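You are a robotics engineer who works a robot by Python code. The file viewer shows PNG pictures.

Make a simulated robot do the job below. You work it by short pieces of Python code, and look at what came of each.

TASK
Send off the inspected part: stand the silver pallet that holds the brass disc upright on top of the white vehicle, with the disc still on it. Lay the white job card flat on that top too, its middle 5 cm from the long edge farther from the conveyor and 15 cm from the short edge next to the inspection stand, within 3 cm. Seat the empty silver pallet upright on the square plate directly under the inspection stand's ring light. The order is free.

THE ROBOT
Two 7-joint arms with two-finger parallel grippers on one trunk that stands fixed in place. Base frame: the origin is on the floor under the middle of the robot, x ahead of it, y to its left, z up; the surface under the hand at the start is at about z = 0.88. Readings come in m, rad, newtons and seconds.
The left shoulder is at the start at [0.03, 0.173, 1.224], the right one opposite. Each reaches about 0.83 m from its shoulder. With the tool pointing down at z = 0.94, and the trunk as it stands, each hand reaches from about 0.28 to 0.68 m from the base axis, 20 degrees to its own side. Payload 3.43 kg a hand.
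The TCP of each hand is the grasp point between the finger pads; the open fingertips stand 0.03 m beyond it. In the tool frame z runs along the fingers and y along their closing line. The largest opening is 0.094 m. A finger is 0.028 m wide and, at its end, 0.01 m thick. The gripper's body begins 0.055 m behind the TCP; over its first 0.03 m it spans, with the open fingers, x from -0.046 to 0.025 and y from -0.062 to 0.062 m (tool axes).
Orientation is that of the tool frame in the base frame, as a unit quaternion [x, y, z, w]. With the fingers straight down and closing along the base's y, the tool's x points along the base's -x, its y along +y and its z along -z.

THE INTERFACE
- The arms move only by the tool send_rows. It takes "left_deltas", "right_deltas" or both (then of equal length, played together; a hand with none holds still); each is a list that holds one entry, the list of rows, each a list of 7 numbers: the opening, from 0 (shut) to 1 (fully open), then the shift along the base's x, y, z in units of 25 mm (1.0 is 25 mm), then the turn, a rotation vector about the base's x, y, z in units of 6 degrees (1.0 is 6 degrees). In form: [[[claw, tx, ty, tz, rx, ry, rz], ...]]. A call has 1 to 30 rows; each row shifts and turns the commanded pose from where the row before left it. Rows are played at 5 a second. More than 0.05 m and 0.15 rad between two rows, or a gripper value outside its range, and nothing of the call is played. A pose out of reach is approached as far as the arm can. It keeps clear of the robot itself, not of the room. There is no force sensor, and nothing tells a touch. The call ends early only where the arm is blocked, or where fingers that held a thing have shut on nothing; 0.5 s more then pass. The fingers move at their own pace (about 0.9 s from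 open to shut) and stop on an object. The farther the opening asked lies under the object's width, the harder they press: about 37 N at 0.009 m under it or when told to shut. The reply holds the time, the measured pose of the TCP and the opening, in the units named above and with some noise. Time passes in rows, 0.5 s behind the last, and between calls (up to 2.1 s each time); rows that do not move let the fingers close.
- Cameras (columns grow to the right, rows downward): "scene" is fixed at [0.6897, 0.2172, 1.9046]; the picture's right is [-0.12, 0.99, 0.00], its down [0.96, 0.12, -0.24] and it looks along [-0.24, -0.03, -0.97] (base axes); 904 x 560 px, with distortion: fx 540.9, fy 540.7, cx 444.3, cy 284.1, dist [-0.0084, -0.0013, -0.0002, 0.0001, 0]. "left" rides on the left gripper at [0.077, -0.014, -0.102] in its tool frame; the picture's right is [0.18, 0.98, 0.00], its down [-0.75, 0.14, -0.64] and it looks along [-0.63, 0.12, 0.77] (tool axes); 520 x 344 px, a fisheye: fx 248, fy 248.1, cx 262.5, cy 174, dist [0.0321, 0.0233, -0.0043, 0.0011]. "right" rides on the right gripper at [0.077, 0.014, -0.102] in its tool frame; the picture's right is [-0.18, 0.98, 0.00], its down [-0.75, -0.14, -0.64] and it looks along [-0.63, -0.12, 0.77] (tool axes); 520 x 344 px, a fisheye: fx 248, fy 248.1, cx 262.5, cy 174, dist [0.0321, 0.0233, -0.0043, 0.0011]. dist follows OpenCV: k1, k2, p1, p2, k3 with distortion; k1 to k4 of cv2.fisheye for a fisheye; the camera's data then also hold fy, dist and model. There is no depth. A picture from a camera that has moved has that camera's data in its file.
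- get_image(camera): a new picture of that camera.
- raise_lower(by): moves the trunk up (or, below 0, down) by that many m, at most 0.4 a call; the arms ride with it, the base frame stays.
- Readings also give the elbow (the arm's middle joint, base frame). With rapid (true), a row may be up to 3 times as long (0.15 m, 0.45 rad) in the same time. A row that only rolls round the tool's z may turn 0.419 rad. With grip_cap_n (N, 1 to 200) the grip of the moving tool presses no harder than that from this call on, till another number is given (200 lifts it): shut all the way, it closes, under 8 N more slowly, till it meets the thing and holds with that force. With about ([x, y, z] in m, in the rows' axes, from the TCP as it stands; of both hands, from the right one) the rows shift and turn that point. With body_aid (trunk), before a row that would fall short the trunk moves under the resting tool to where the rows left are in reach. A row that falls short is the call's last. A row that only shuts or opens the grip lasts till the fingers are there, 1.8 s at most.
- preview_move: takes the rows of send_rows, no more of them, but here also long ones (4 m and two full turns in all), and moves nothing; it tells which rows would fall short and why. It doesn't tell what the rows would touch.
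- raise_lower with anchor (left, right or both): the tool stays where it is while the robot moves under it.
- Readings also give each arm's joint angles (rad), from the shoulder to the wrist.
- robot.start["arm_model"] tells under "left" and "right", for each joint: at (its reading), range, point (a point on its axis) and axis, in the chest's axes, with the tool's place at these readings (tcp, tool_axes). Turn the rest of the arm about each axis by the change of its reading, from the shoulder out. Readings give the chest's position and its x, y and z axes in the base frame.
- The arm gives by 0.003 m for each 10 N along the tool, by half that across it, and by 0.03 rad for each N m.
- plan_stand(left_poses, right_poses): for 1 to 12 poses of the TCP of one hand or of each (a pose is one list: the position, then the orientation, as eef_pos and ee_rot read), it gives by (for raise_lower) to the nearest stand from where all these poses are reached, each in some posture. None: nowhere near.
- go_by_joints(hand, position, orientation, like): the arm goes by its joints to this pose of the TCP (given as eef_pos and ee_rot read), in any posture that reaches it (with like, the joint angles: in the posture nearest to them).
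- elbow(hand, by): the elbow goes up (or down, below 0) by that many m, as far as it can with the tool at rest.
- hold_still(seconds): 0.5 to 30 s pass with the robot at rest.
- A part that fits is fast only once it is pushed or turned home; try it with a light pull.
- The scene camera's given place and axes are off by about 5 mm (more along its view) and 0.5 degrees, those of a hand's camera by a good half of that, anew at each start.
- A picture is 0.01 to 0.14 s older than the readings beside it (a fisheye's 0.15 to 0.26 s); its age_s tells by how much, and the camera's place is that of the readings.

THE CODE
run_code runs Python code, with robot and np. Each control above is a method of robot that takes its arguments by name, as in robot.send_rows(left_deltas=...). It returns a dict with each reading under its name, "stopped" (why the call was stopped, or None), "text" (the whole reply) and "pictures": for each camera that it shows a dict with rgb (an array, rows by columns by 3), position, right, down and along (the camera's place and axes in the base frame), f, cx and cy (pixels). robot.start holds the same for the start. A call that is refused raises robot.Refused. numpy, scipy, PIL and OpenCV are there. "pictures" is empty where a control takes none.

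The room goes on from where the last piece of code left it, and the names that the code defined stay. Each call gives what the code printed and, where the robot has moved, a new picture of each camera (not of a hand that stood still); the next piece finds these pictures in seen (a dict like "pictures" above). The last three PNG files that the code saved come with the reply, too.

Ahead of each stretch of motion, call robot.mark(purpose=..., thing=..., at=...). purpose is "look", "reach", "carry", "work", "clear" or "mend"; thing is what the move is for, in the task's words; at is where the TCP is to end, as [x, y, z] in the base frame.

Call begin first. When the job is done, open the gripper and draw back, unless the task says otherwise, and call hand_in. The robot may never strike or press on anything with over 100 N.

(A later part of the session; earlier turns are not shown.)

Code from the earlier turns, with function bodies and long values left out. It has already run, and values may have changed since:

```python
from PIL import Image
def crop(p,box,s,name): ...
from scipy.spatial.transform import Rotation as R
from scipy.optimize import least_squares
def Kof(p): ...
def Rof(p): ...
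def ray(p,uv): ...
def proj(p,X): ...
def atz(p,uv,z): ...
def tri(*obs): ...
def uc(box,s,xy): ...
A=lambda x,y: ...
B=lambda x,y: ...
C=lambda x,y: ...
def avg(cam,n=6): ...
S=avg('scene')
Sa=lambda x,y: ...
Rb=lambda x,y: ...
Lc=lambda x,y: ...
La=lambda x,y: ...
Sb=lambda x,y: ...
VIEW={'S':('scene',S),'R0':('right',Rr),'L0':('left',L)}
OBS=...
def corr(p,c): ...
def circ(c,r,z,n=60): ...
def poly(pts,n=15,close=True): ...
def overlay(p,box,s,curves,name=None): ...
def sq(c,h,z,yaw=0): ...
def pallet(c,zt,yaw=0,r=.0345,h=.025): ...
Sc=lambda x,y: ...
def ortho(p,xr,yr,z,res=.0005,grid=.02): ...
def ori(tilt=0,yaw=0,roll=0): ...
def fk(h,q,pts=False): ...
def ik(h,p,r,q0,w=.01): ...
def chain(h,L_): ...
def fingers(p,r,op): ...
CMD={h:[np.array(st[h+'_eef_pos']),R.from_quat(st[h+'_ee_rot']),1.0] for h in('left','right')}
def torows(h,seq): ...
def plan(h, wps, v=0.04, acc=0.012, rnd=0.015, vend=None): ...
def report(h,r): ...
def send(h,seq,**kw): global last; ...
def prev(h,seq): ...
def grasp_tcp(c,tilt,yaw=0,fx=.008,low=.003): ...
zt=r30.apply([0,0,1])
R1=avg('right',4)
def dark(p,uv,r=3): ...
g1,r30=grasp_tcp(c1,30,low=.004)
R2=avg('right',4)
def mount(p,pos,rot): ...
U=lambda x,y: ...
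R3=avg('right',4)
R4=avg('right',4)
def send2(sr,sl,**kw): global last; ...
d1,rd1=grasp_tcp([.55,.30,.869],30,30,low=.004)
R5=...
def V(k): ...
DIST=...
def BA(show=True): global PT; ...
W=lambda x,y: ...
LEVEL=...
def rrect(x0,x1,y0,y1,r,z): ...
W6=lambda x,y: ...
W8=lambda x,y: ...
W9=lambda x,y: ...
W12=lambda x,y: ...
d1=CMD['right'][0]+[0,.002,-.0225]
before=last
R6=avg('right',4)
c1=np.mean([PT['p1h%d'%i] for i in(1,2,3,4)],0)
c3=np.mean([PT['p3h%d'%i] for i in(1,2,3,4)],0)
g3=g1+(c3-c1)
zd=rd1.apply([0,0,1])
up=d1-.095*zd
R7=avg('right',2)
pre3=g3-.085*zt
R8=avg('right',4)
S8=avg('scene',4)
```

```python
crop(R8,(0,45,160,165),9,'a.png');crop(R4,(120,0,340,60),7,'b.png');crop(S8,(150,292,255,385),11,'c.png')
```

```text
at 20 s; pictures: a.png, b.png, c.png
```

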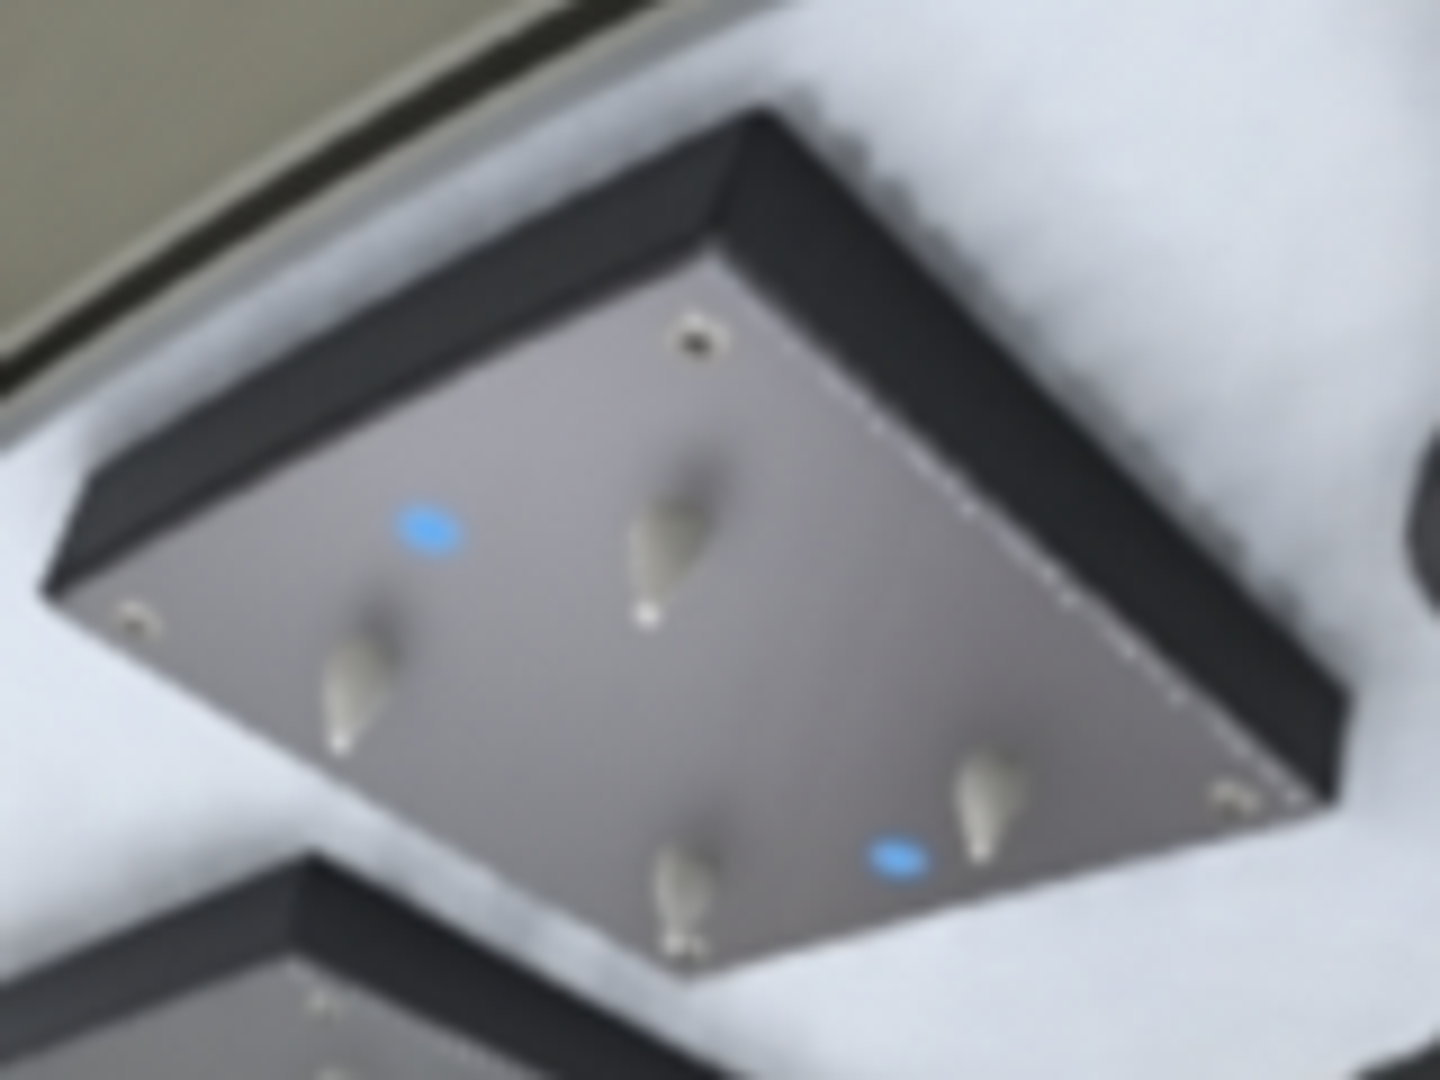

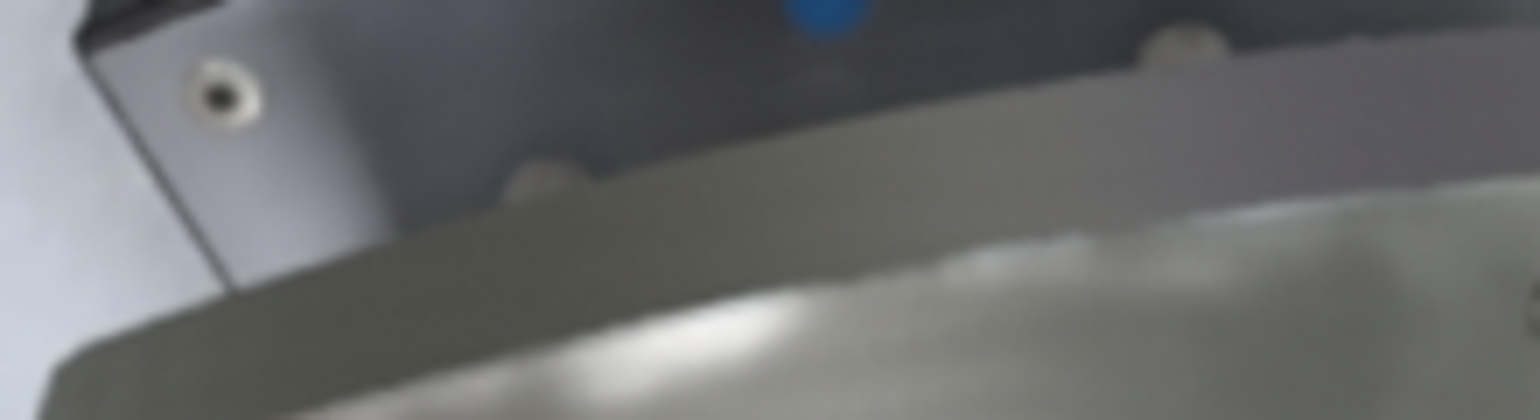

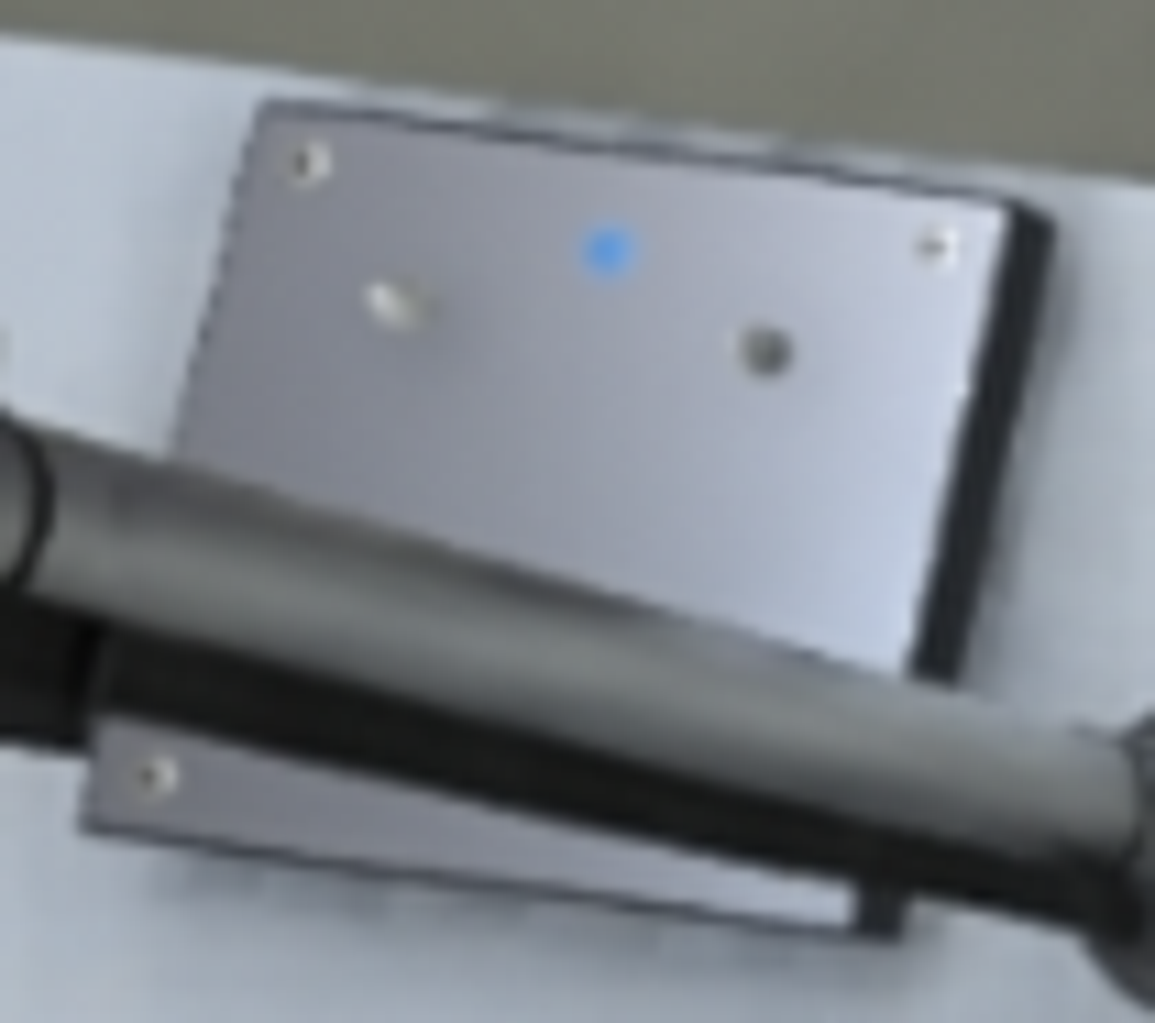

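```python
Ra=lambda x,y:uc((0,45),9,(x,y));Sx=lambda x,y:uc((150,292),11,(x,y))
OBS['pl1']={'R8':Ra(134,622),'S8':Sx(303,162),'R4':uc((120,0),7,(221,98))}
OBS['pl2']={'R8':Ra(697,342),'S8':Sx(933,246)}
OBS['plb']={'R8':Ra(428,529),'S8':Sx(608,251)}
for n,u in zip(['p3h1','p3h2','p3h3','p3h4'],[(555,149),(928,75),(662,344),(928,297)]):OBS[n]['R8']=C(*u)
for n in['p3h3','sp1']:OBS[n]['R4']=dark(R4,proj(V('R4'),PT[n])[0],2)
OBS['cardNL']['R8']=C(1260,226);OBS['cardNR']['R8']=C(1089,238)
LEVEL.append(['pl1','pl2'])
BA(['pl','p1','p3h','card','sp'])
zp=PT['pl1'][2]
s3=atz(V('S8'),Sx(150,776),zp);s4=atz(V('R8'),Ra(1232,800),zp);print(s3,s4,'plate centre',(PT['pl1']+PT['pl2']+s3+s4)/4,'blue',atz(V('R8'),Ra(898,859),PT['plb'][2]))
for z in(.912,.914,.916):
    t=np.array([atz(V('R8'),Ra(*u),z) for u in[(340,745),(646,614),(674,940),(979,852)]]);print(z,t[:,:2].ravel(),t.mean(0))
c1=np.mean([PT['p1h%d'%i] for i in(1,2,3,4)],0);c3=np.mean([PT['p3h%d'%i] for i in(1,2,3,4)],0)
g3=g1+(c3-c1)+[.001,0,.0005];print(c1,c3,g3)
robot.mark(purpose='reach',thing='empty silver pallet',at=g3.tolist())
send('right',plan('right',[(g3,r30,.93)],v=.02,acc=.008))
R9=avg('right',4);VIEW['R9']=('right',R9)
print(np.array([dark(p,u,7) for p in(R2,R9) for u in(U(218,335),U(1028,174))]))
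```

```text
p3h1 [ 0.5677 -0.0902  0.8989] {'L0': [-0.1, 0.1], 'R0': [-0.2, 0.3], 'R1': [0.3, -0.5], 'R2': [-0.4, 0.1], 'R8': [0.1, 0.1], 'S': [0.2, 0.0]}
p3h2 [0.5681 0.0097 0.8989] {'L0': [0.3, -0.0], 'R0': [0.1, 0.2], 'R1': [-0.1, 0.1], 'R8': [-0.0, -0.2], 'S': [-0.1, -0.3]}
p3h3 [ 0.6679 -0.0905  0.8988] {'R0': [-0.6, 0.4], 'R1': [0.0, -0.1], 'R2': [1.2, -0.1], 'R4': [-0.5, 0.0], 'R8': [0.1, -0.1], 'S': [-0.0, -0.2]}
p3h4 [0.668  0.0094 0.8987] {'L0': [0.3, 0.3], 'L5': [-0.1, 0.1], 'R8': [-0.0, 0.3], 'S': [0.1, -0.4]}
cardNL [0.6652 0.1524 0.8825] {'L5': [-0.3, -0.1], 'R0': [-0.1, 0.1], 'R5': [-0.0, 0.0], 'R8': [0.4, -0.2], 'S': [-0.1, 0.4]}
cardNR [0.6649 0.0762 0.8825] {'L0': [0.1, 0.4], 'L5': [-0.1, 0.1], 'R5': [-0.4, -0.4], 'R8': [0.3, 0.1], 'S': [0.1, 0.3]}
p1h1 [ 0.5616 -0.3066  0.9207] {'R0': [0.1, -0.1], 'R1': [0.2, 0.3], 'R2': [-0.3, -0.2], 'S': [-0.1, -0.1]}
p1h2 [ 0.5617 -0.2067  0.9208] {'R0': [0.6, -0.3], 'R1': [-0.2, 0.2], 'R2': [-0.1, 0.0], 'S': [0.1, -0.1]}
p1h4 [ 0.6618 -0.207   0.9206] {'L0': [-0.2, -0.1], 'R0': [0.8, -0.7], 'R1': [-0.9, 0.3], 'R2': [0.3, 0.3]}
sp1 [ 0.6487 -0.5084  0.904 ] {'R0': [-1.0, 0.4], 'R1': [0.2, -0.3], 'R4': [0.5, -0.2], 'S': [-0.2, -0.4]}
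p1h3 [ 0.6615 -0.3071  0.9207] {'R1': [0.1, 0.0], 'S': [0.1, -0.1]}
cardFR [0.7913 0.0758 0.8825] {'L5': [0.1, -0.3], 'S': [-0.0, 0.2]}
pl1 [ 0.5591 -0.3131  0.9008] {'R4': [0.0, -0.2], 'R8': [-0.1, 0.2], 'S8': [-0.1, 0.4]}
pl2 [ 0.5596 -0.2009  0.9008] {'R8': [-0.3, 0.0], 'S8': [0.3, 0.4]}
plb [ 0.5672 -0.2568  0.9008] {'R8': [-0.1, 0.0], 'S8': [0.1, 0.2]}
{'scene': array([ 0.0011,  0.0009,  0.0008, -0.0052, -0.0041, -0.0009]), 'right': array([ 0.0002, -0.0005, -0.0044, -0.0017,  0.0032,  0.0045]), 'left': array([-0.0013,  0.0025,  0.004 , -0.0033,  0.001 ,  0.0003])}
[ 0.6646 -0.3135  0.9008] [ 0.6649 -0.2008  0.9008] plate centre [ 0.6121 -0.2571  0.9008] blue [ 0.6574 -0.2575  0.9008]
0.912 [ 0.5834 -0.2916  0.5833 -0.2289  0.6456 -0.2913  0.6459 -0.229 ] [ 0.6146 -0.2602  0.912 ]
0.914 [ 0.5816 -0.288   0.5814 -0.2261  0.6429 -0.2877  0.6432 -0.2263] [ 0.6123 -0.257   0.914 ]
0.916 [ 0.5797 -0.2844  0.5795 -0.2234  0.6401 -0.2841  0.6405 -0.2235] [ 0.61   -0.2538  0.916 ]
[ 0.6117 -0.2568  0.9207] [ 0.6179 -0.0404  0.8988] [ 0.6105 -0.0394  0.9352]
right t 22.2 stopped None pos [ 0.6109 -0.0382  0.938 ] err mm [0.4 1.2 2.8] rot err deg [0.11 0.09 0.03] open 0.0883 q [-0.51, 1.246, -0.499, 1.463, -0.279, 0.096, 0.609] elbow [0.316, -0.0674, 1.3402] chest [-0.0002, 0.0005, 1.2235]
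[[143.6474  83.8843]
 [346.2606  43.6762]
 [141.4292  82.8692]
 [345.5198  40.5203]]
at 22 s; pictures: scene, right
```

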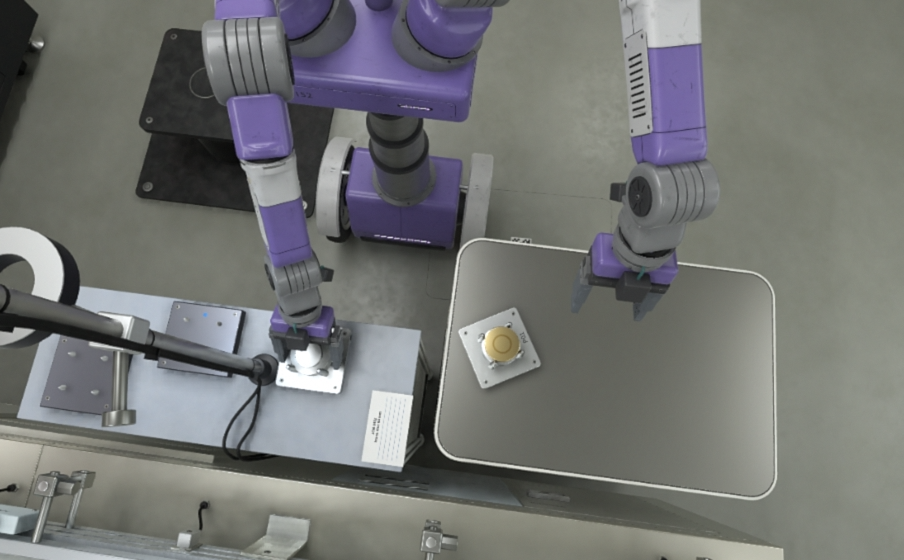

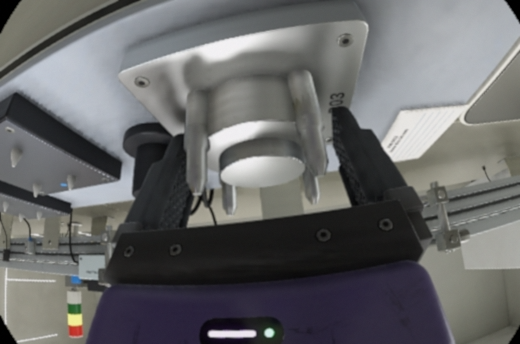

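```python
send('right',[(g3,r30,0)])
R10=avg('right',4);VIEW['R10']=('right',R10);grip3=last
assert .066<last['right_opening']<.075
seat=g3+(c1-c3)
robot.mark(purpose='carry',thing='empty silver pallet',at=seat.tolist())
zc=g3[2]+.06
sr=plan('right',[(g3+[0,0,.03],r30,0,.015),([.535,g3[1],zc],r30,0),([.535,-.24,zc],r30,0),(seat+[-.01,0,.033],r30,0),(seat+[0,0,.023],r30,0,.01)],v=.032,acc=.008,rnd=.016)
print(len(sr));send('right',sr)
R11=avg('right',4);VIEW['R11']=('right',R11);S11=avg('scene',4);VIEW['S11']=('scene',S11)
print(np.array([dark(p,u,7) for p in(R3,R10,R11) for u in(U(218,335),U(1028,174))]))
crop(R11,(0,0,520,220),3,'a.png');crop(S11,(140,285,255,385),11,'b.png')
```

```text
right t 23.7 stopped None pos [ 0.6108 -0.0385  0.938 ] err mm [0.3 0.9 2.8] rot err deg [0.11 0.09 0.03] open 0.0715 q [-0.51, 1.246, -0.499, 1.464, -0.279, 0.096, 0.609] elbow [0.316, -0.0674, 1.3402] chest [-0.0003, 0.0005, 1.2235]
18
right t 28.3 stopped None pos [ 0.6053 -0.2564  0.9805] err mm [ 1.1 -0.6  0.5] rot err deg [ 0.19 -0.02  0.17] open 0.0715 q [0.066, 0.883, -0.208, 1.6, -0.595, 0.105, 0.33] elbow [0.2989, -0.2577, 1.3824] chest [0.0011, -0.0001, 1.2231]
[[143.1151  84.6068]
 [347.0354  44.3418]
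 [141.8835  81.8241]
 [346.3345  39.8351]
 [141.9984  81.6511]
 [346.0501  39.6818]]
at 28 s; pictures: scene, right, a.png, b.png
```

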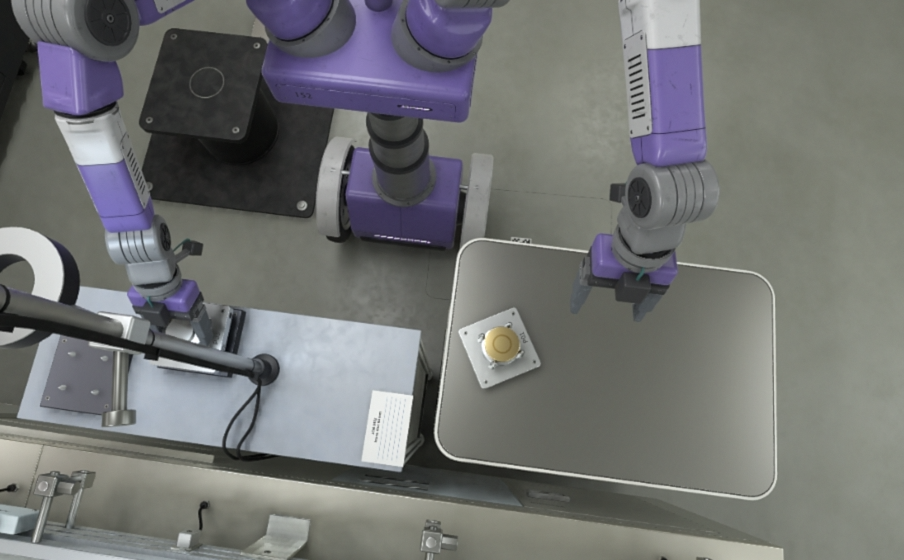

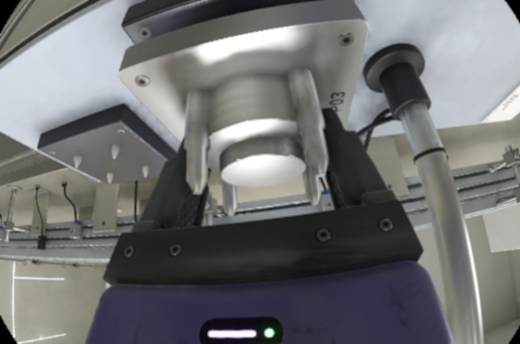

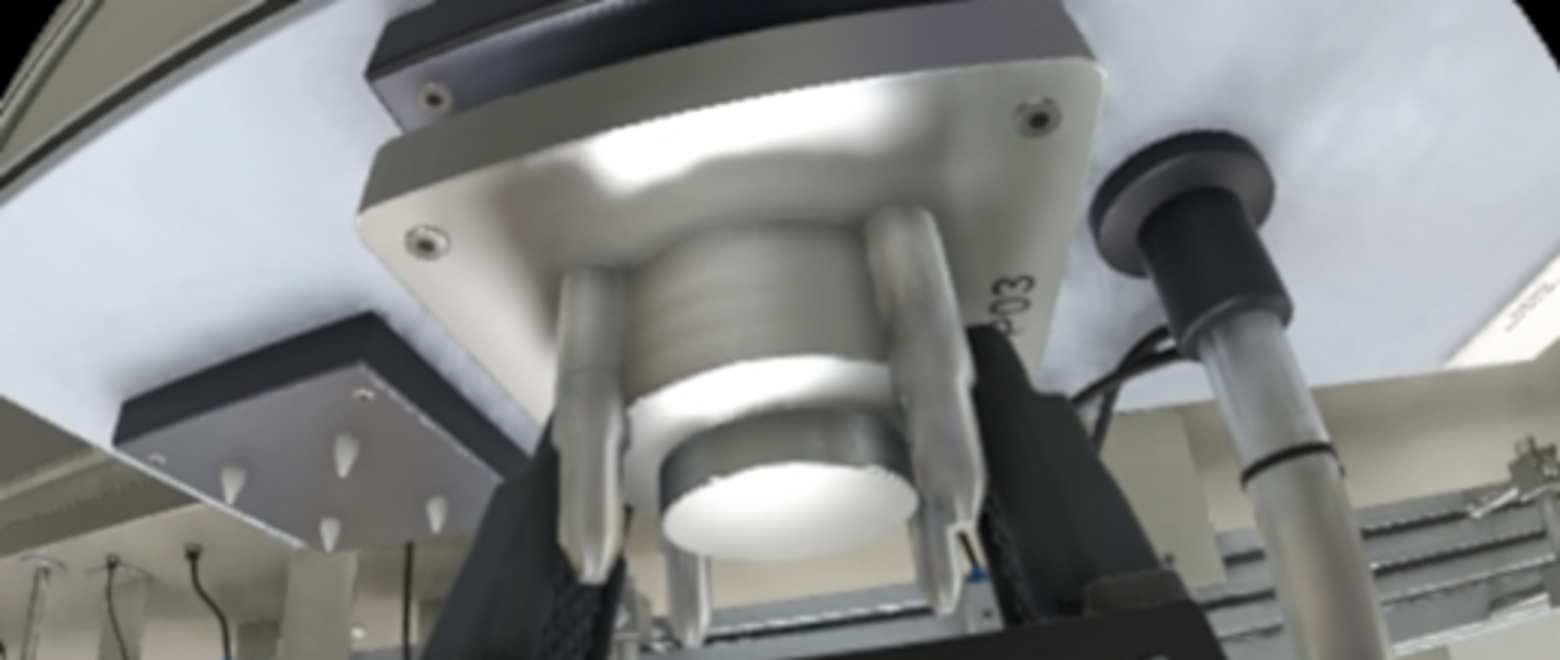

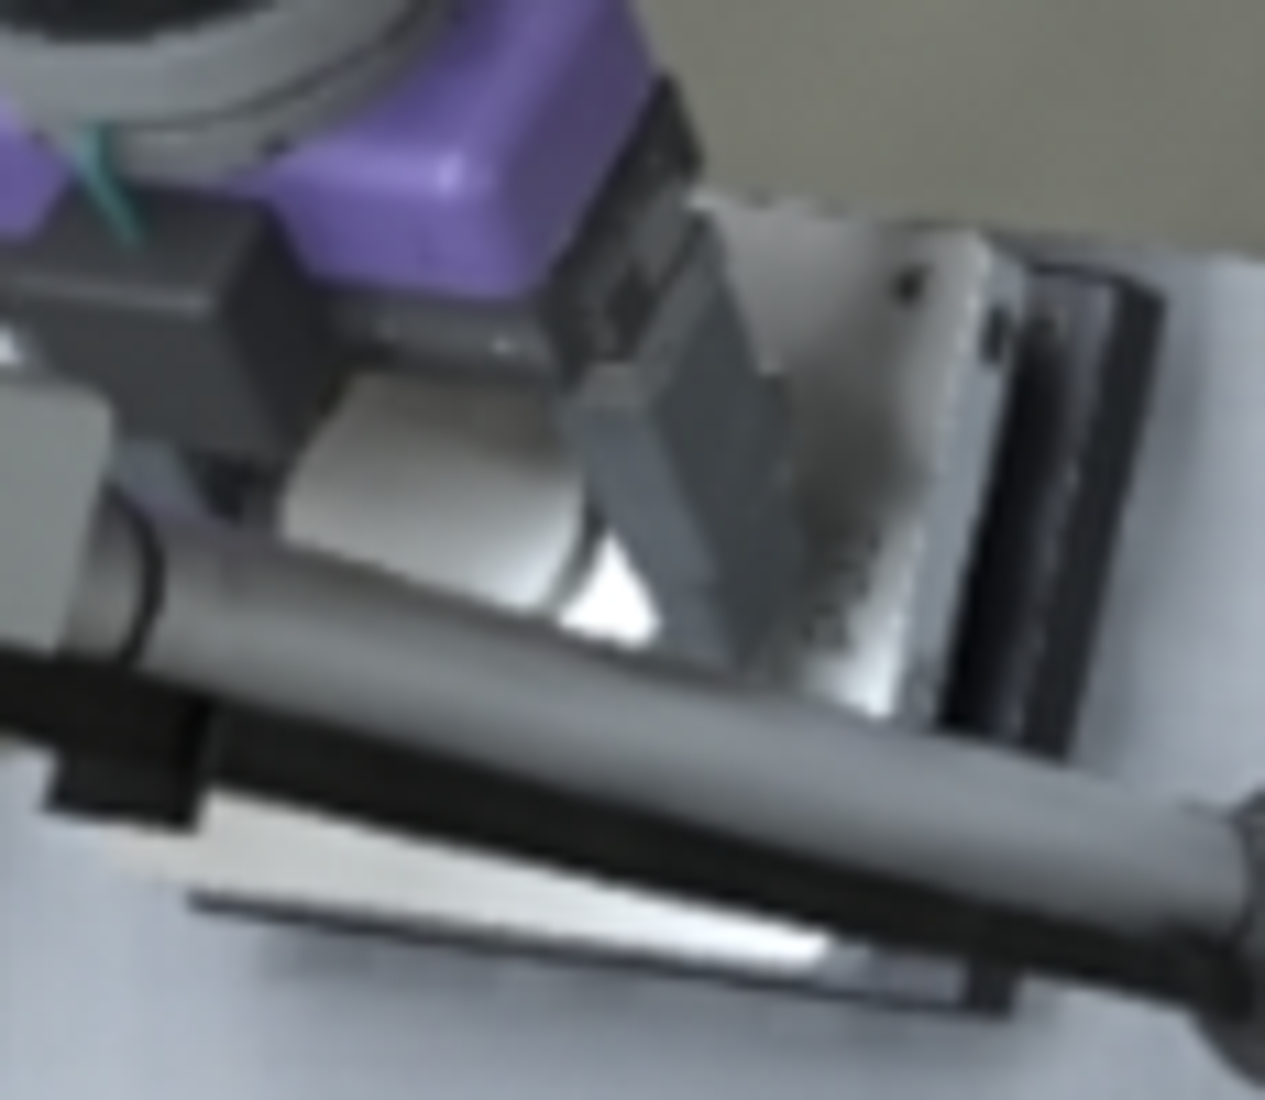

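```python
OBS['pl1']['R11']=C(433,99);OBS['sp1']['R11']=dark(R11,C(157,461),2)
OBS['sp2']={'R11':dark(R11,C(363,396),2),'R1':dark(R1,uc((0,60),7,(1057,368)),2),'R2':dark(R2,U(110,607),2)}
X=tri((V('R11'),OBS['sp2']['R11']),(V('R1'),OBS['sp2']['R1']))[0];OBS['sp2']['R4']=dark(R4,proj(V('R4'),X)[0],2)
OBS['wh2']={'R11':C(1039,121),'S11':uc((140,285),11,(908,287))}
BA(['wh','p1','pl','sp'])
z=PT['wh2'][2];print('h1',atz(V('R11'),C(426,245),z)-PT['p1h1'],'h2',PT['wh2']-PT['p1h2'])
# pose of held pallet from the hand picture alone
def fitpal(p,obs,x0):
    def f(x):
        M=R.from_euler('z',x[3]);return np.concatenate([proj(p,x[:3]+M.apply(a))[0]-u for a,u in obs])
    s=least_squares(f,np.r_[x0,0]);return s.x,np.round(s.fun,1)
o=[([-.05,-.05,0],C(426,245)),([-.05,.05,0],C(1039,121))]
print(fitpal(V('R11'),o,c1+[0,0,.02])[0]-np.r_[c1,0])
print(fitpal(V('R11'),o+[([0,0,.0375],C(790,512))],c1+[0,0,.02]))
print(fitpal(V('R4'),[([-.05,-.05,0],(143.2,84.3)),([-.05,.05,0],(346.7,44.1))],c1+[0,0,.04])[0]-np.r_[c1,0])
overlay(V('S11'),(140,285,255,385),11,[sq(c1,.06,z-.001),sq(c1,.06,z-.02)],'a.png')
```

```text
p1h1 [ 0.5615 -0.3065  0.9209] {'R0': [0.1, -0.1], 'R1': [0.1, 0.3], 'R2': [-0.2, -0.2], 'S': [-0.2, -0.1]}
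p1h2 [ 0.5616 -0.2066  0.9209] {'R0': [0.6, -0.3], 'R1': [-0.2, 0.2], 'R2': [-0.0, 0.0], 'S': [0.1, -0.1]}
p1h4 [ 0.6616 -0.2069  0.9208] {'L0': [-0.2, -0.1], 'R0': [0.8, -0.6], 'R1': [-0.9, 0.3], 'R2': [0.3, 0.3]}
sp1 [ 0.6485 -0.5078  0.9046] {'R0': [-1.0, 0.4], 'R1': [0.1, -0.2], 'R11': [0.1, -0.0], 'R4': [0.4, -0.3], 'S': [-0.2, -0.4]}
p1h3 [ 0.6614 -0.307   0.9209] {'R1': [0.1, -0.0], 'S': [0.1, -0.0]}
pl1 [ 0.5592 -0.3129  0.9013] {'R11': [-0.1, -0.1], 'R4': [0.1, -0.2], 'R8': [-0.0, 0.3], 'S8': [-0.2, 0.5]}
pl2 [ 0.5594 -0.2006  0.9013] {'R8': [-0.2, 0.0], 'S8': [0.3, 0.4]}
plb [ 0.5671 -0.2565  0.9012] {'R8': [-0.1, 0.0], 'S8': [0.1, 0.2]}
sp2 [ 0.6497 -0.3968  0.9036] {'R1': [0.2, 0.0], 'R11': [-0.0, -0.2], 'R2': [-0.1, -0.0], 'R4': [0.0, 0.2]}
wh2 [ 0.5607 -0.2063  0.9436] {'R11': [-0.1, 0.1], 'S11': [0.5, -0.2]}
{'scene': array([ 0.0014,  0.0005,  0.0012, -0.0055, -0.0044, -0.0009]), 'right': array([ 0.0001, -0.0005, -0.0045, -0.0014,  0.0033,  0.0044]), 'left': array([-0.0014,  0.0024,  0.0039, -0.0032,  0.0009,  0.0002])}
h1 [-0.0013  0.0003  0.0227] h2 [-0.0008  0.0003  0.0226]
[-0.0012  0.0003  0.0228 -0.0055]
(array([ 0.6105, -0.2565,  0.9435, -0.0047]), array([ 0.1,  0. ,  0. , -0.1, -0.1,  0. ]))
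[ 0.0005 -0.0006  0.0443 -0.0059]
at 28 s; pictures: a.png
```

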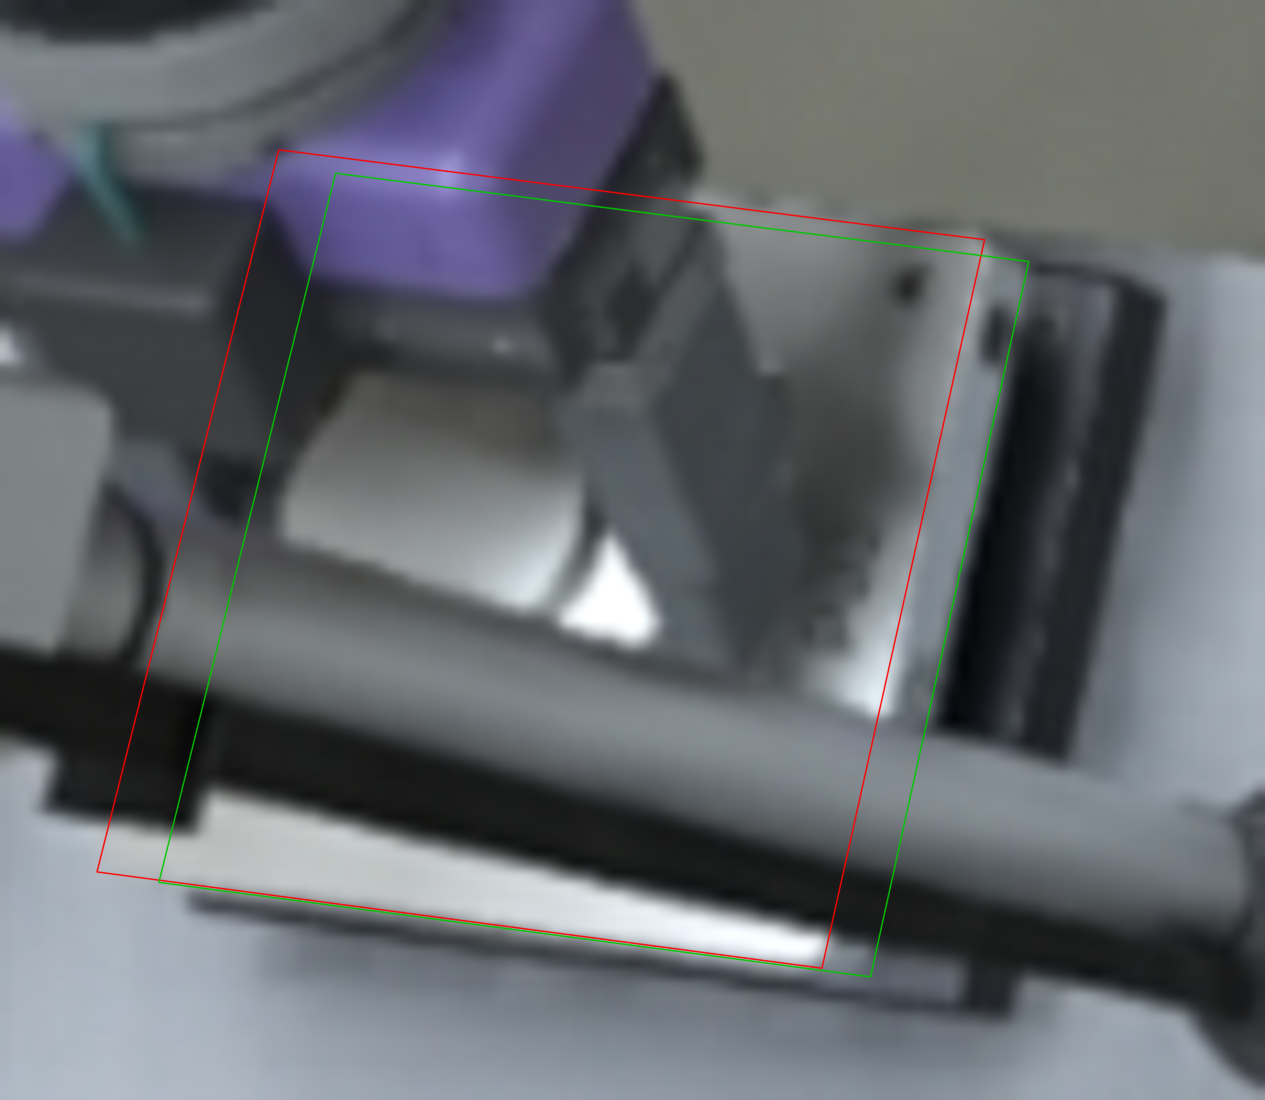

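```python
cur=CMD['right'][0];seat=cur+[.0008,-.0003,-.025]
robot.mark(purpose='carry',thing='empty silver pallet',at=seat.tolist())
send('right',plan('right',[(seat+[0,0,.018],r30,0,.006),(seat,r30,0,.004)],acc=.004))
R12=avg('right',4);VIEW['R12']=('right',R12);S12=avg('scene',4);VIEW['S12']=('scene',S12)
hs=[dark(R12,u,7) for u in(U(218,335),U(1028,174))];print(np.array(hs))
print(fitpal(V('R12'),[([-.05,-.05,0],hs[0]),([-.05,.05,0],hs[1])],c1)[0]-np.r_[c1,0])
print(dark(S,OBS['p1h2']['S']),dark(S12,OBS['p1h2']['S']),dark(S,OBS['p1h3']['S'],1),dark(S12,OBS['p1h3']['S'],1))
Image.fromarray(np.vstack([overlay(V(k),(90,0,440,130),4,[]) for k in('R3','R12')])).save('a.png')
```

```text
right t 30.2 stopped None pos [ 0.6071 -0.2566  0.9592] err mm [ 2.1 -0.5  4.2] rot err deg [ 0.   -0.13  0.  ] open 0.0715 q [0.068, 0.944, -0.229, 1.574, -0.59, 0.063, 0.335] elbow [0.308, -0.2532, 1.365] chest [0.0, -0.0002, 1.2239]
[[141.52    82.0056]
 [346.4898  39.9202]]
[ 0.0006 -0.0002  0.0015 -0.0004]
(np.float64(227.1245254876509), np.float64(313.2658007033499)) (np.float64(226.84184533036785), np.float64(313.6412825777795)) (np.float64(161.24660916945177), np.float64(360.52765833045015)) (np.float64(161.17511064042282), np.float64(360.72738819369636))
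at 30 s; pictures: scene, right, a.png
```

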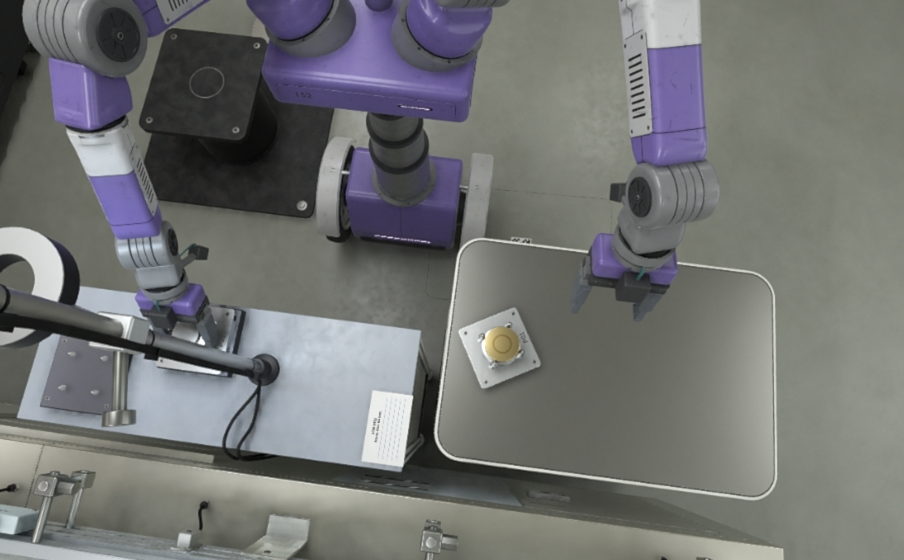

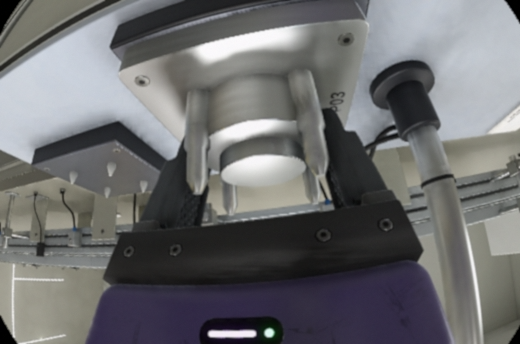

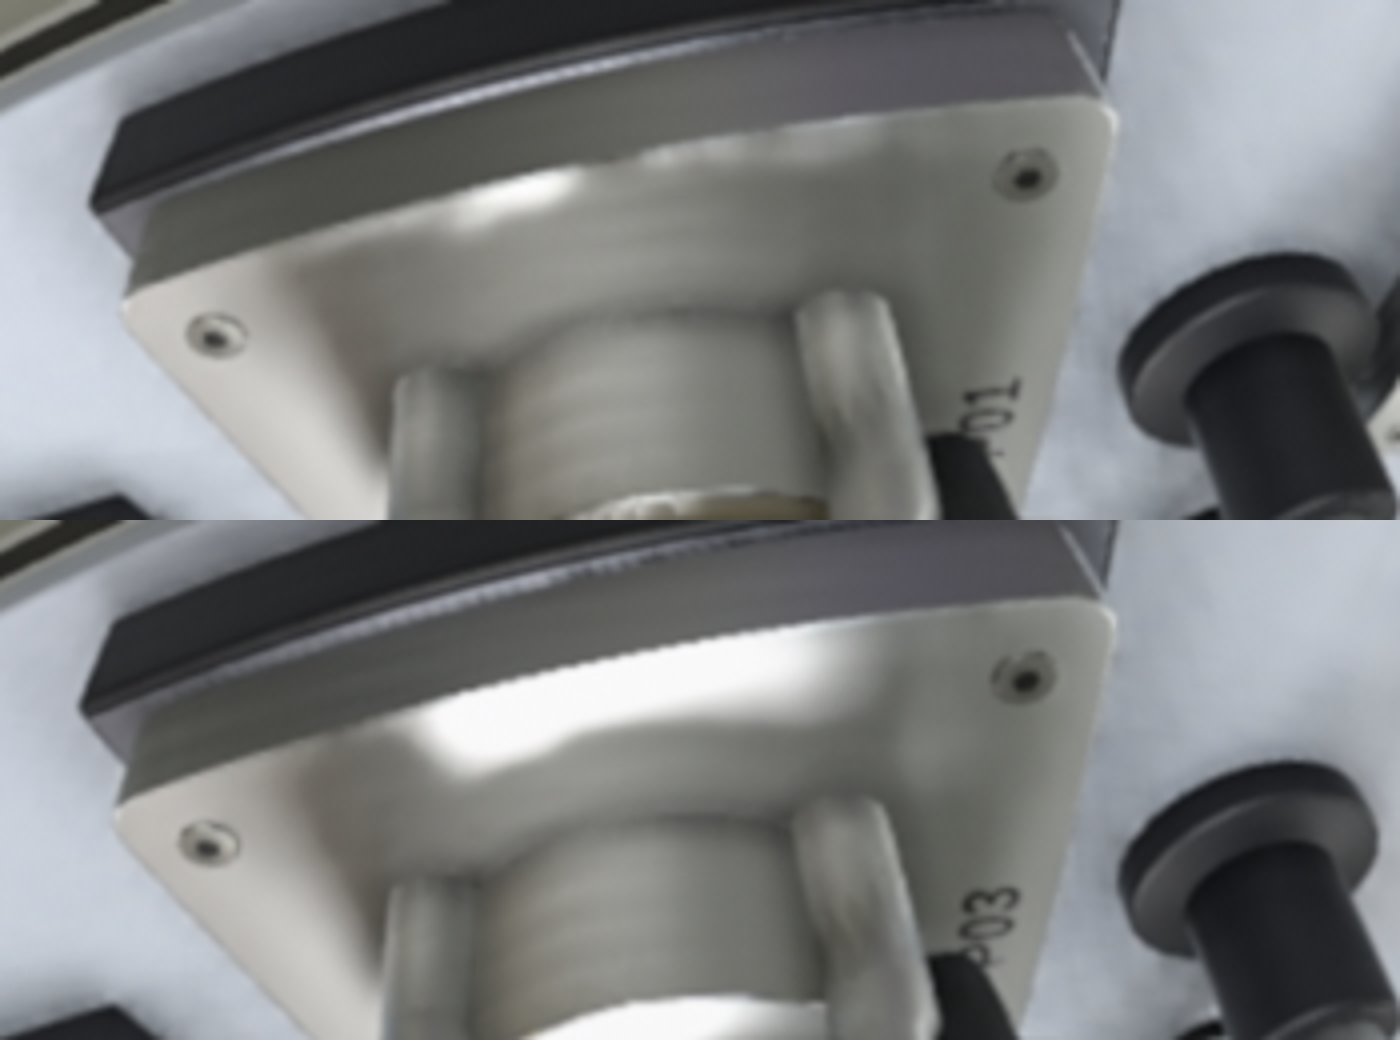

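```python
away=np.array([.51,-.262,1.07])
robot.mark(purpose='clear',thing='empty silver pallet',at=away.tolist())
send('right',[(seat,r30,1)]+plan('right',[(seat-.07*zt,r30,1),(away,r30,1)],v=.03)[0:0])
send('right',plan('right',[(seat-.07*zt,r30,1),(away,r30,1)],v=.03))
R13=avg('right',4);VIEW['R13']=('right',R13);S13=avg('scene',4);VIEW['S13']=('scene',S13)
print(np.array([np.array(dark(S13,OBS[n]['S'],1))-dark(S,OBS[n]['S'],1) for n in('p1h1','p1h2','p1h3')]))
Image.fromarray(np.hstack([overlay(V(k),(150,292,255,385),7,[]) for k in('S','S13')])).save('a.png')
crop(R9,(370,80,480,175),12,'b.png');crop(S13,(495,225,550,260),16,'c.png')
```

```text
right t 31.6 stopped None pos [ 0.6055 -0.2562  0.9565] err mm [ 0.5 -0.1  1.5] rot err deg [ 0.   -0.13  0.  ] open 0.0942 q [0.066, 0.951, -0.234, 1.573, -0.588, 0.058, 0.337] elbow [0.3091, -0.2511, 1.3613] chest [-0.0001, -0.0001, 1.2238]
right t 33.5 stopped None pos [ 0.5102 -0.2617  1.0723] err mm [0.2 0.3 2.3] rot err deg [ 0.   -0.13  0.  ] open 0.0942 q [-0.106, 0.497, -0.367, 2.028, -0.599, 0.068, 0.323] elbow [0.2149, -0.26, 1.474] chest [-0.0001, 0.0, 1.2238]
[[-0.4571  0.1712]
 [-0.3579  0.2954]
 [-0.1222  0.1253]]
at 34 s; pictures: scene, right, a.png, b.png, c.png
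```

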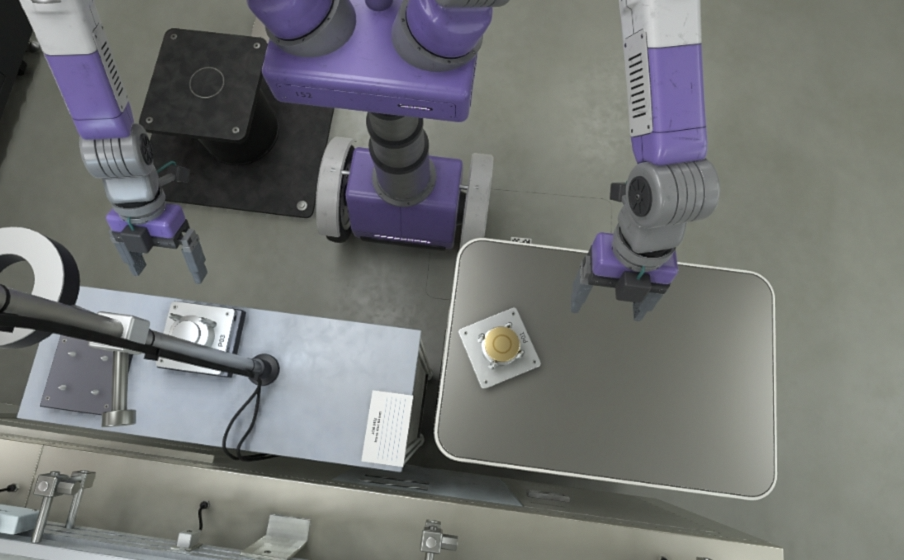

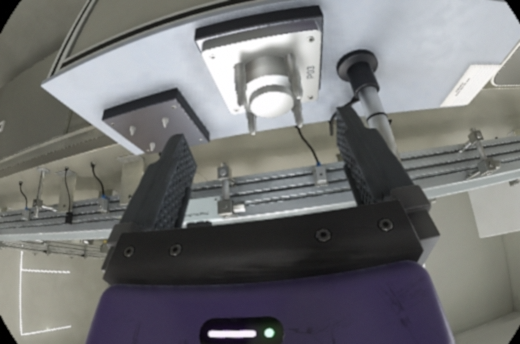

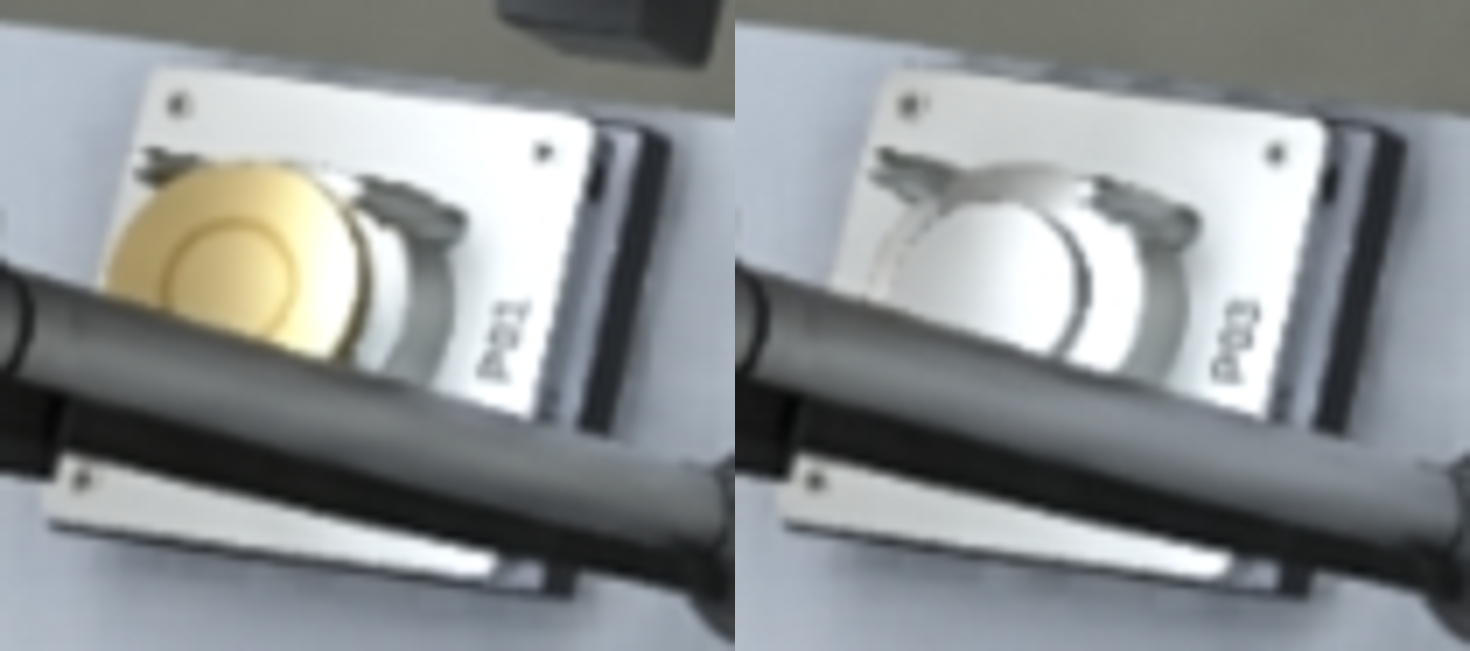

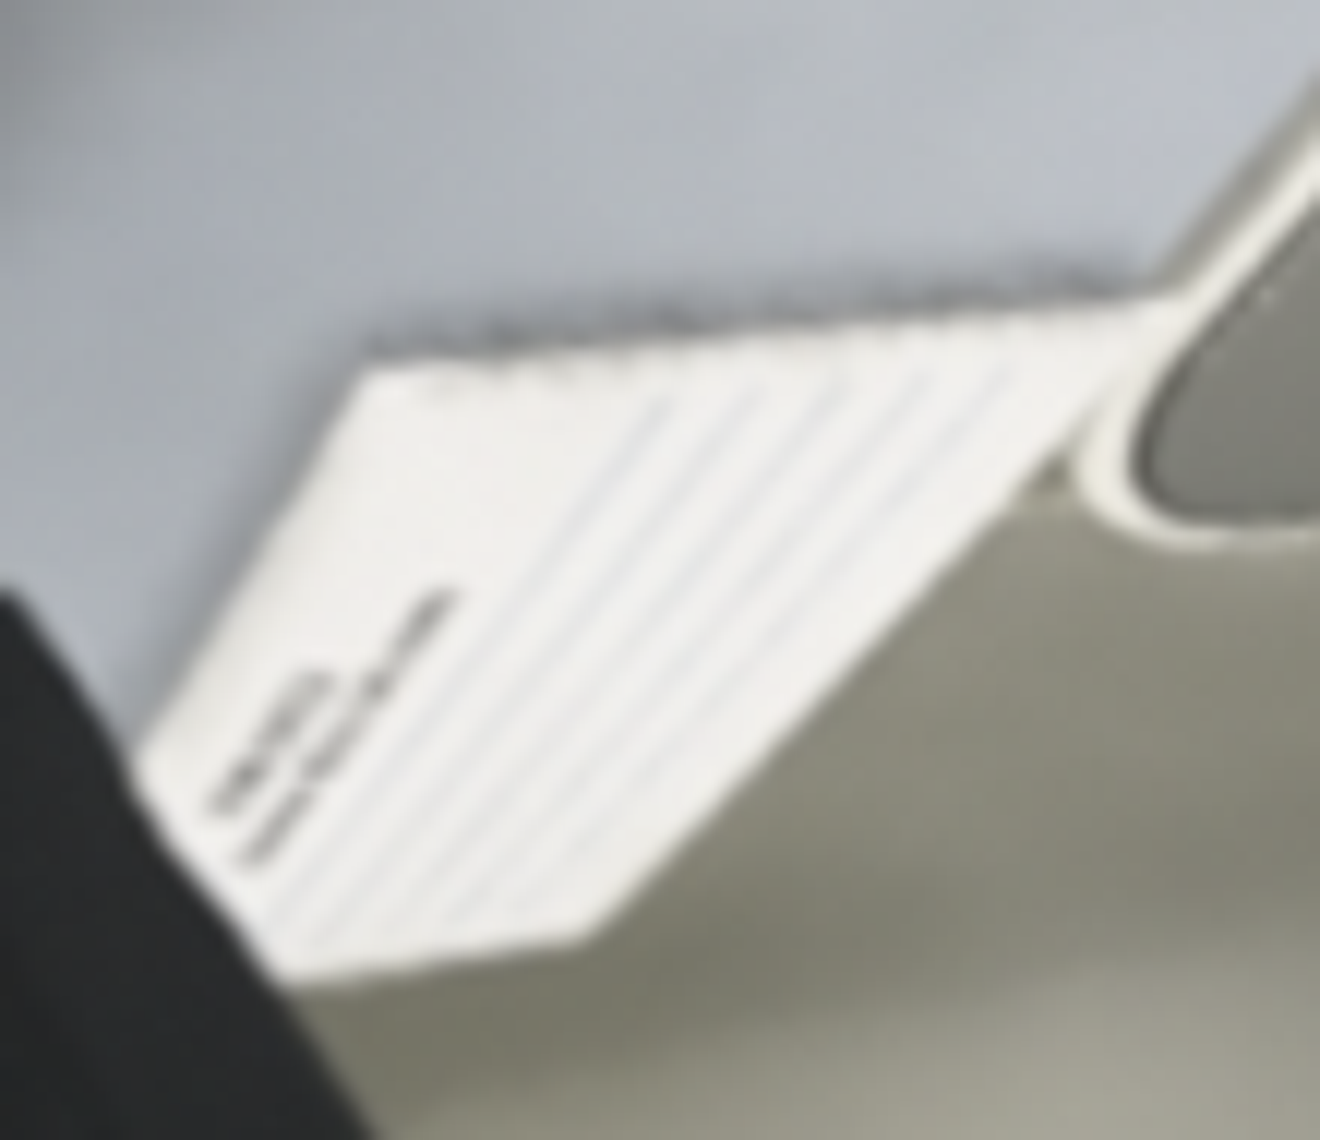

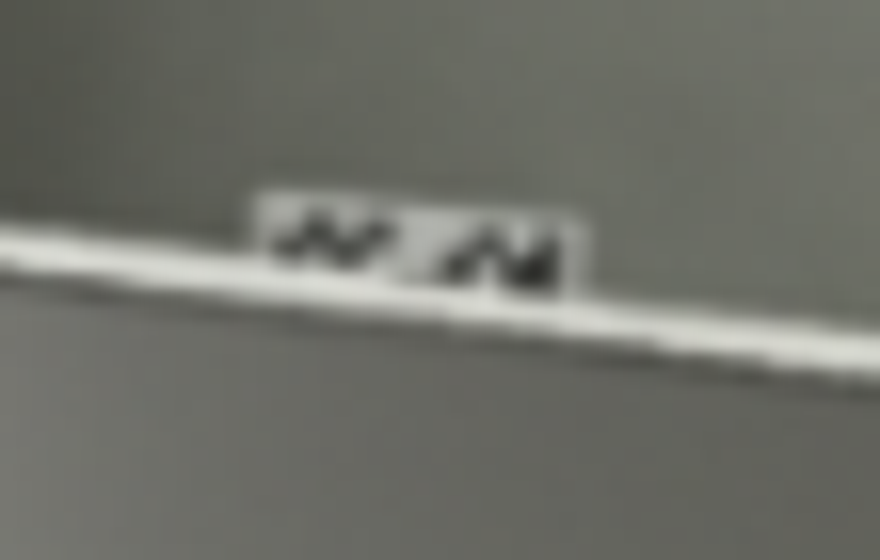

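```python
cc=np.array([(PT['cardNR'][0]+PT['cardFR'][0])/2,(PT['cardNR'][1]+PT['cardNL'][1])/2,PT['tblNL'][2]]);print(cc,PT['cardNL'])
def corner_tcp(c,tilt,yaw=0):
    r=ori(tilt,yaw);return np.array(c)-r.apply([.014,0,.03]),r
for tilt in(18,22,26,30):
    g,r=corner_tcp(cc+[-.002,0,0],tilt);print(tilt,g,ik('left',g,r,[-.16,1.36,-.3,1.04,-.53,.19,.57]))
    prev('left',[(g+[-.01,0,.05],r,1),(g,r,1),(g+[-.02,0,.08],r,1),corner_tcp([.385,.35,.93],tilt)+(1,),corner_tcp([.385,.35,.855],tilt)+(1,)])
g,r=corner_tcp(cc,28)
for yaw in(90,-90):
    prev('left',[(g+[-.01,0,.05],r,1),(g,r,1),(g+[-.02,0,.08],r,1),corner_tcp([.38,.35,.95],28,yaw)+(1,),corner_tcp([.38,.35,.855],28,yaw)+(1,)])
rh=ori(90,0,-90)
prev('left',[(g+[-.01,0,.05],r,1),(g,r,.5),(g+[-.17,-.02,0],r,.5),([.5,.09,.96],ori(50,0,-30),.5),([.46,.09,.883],rh,.5),([.50,.09,.883],rh,0),([.45,.15,.97],rh,0),([.30,.35,.95],rh,0),([.297,.35,.858],rh,0),([.25,.35,.858],rh,0)])
```

```text
[0.7278 0.1143 0.8792] [0.6649 0.1524 0.8826]
18 [0.7299 0.1143 0.9121] (array([-0.0311,  1.6716, -0.0939,  0.2291, -0.3193,  0.8913,  0.1477]), np.float64(0.19227876197967075))
5 left hand would fall short: row 1, 2, 3 (row 1: the arm is stretched; short by 0.01 m and 0.0 rad; another posture of the arm reaches the last pose; with body_aid the robot looks for a place from which the rows are in reach)
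22 [0.7276 0.1143 0.9123] (array([-0.0306,  1.6782, -0.0897,  0.2298, -0.3377,  0.8513,  0.1591]), np.float64(0.08472985626518145))
5 left hand would fall short: row 2 (row 2: the arm is stretched; short by 0.023 m and 0.0 rad; another posture of the arm reaches the last pose; with body_aid the robot looks for a place from which the rows are in reach)
26 [0.7252 0.1143 0.9123] (array([-0.0378,  1.5973, -0.088 ,  0.4183, -0.3937,  0.7097,  0.2251]), np.float64(0.000514243806133412))
5 every row is in reach
30 [0.7229 0.1143 0.9122] (array([-0.0584,  1.4893, -0.1277,  0.6803, -0.4655,  0.4986,  0.3448]), np.float64(0.00014728696997611126))
5 every row is in reach
5 every row is in reach
5 every row is in reach
10 every row is in reach
at 34 s; pictures: scene
```

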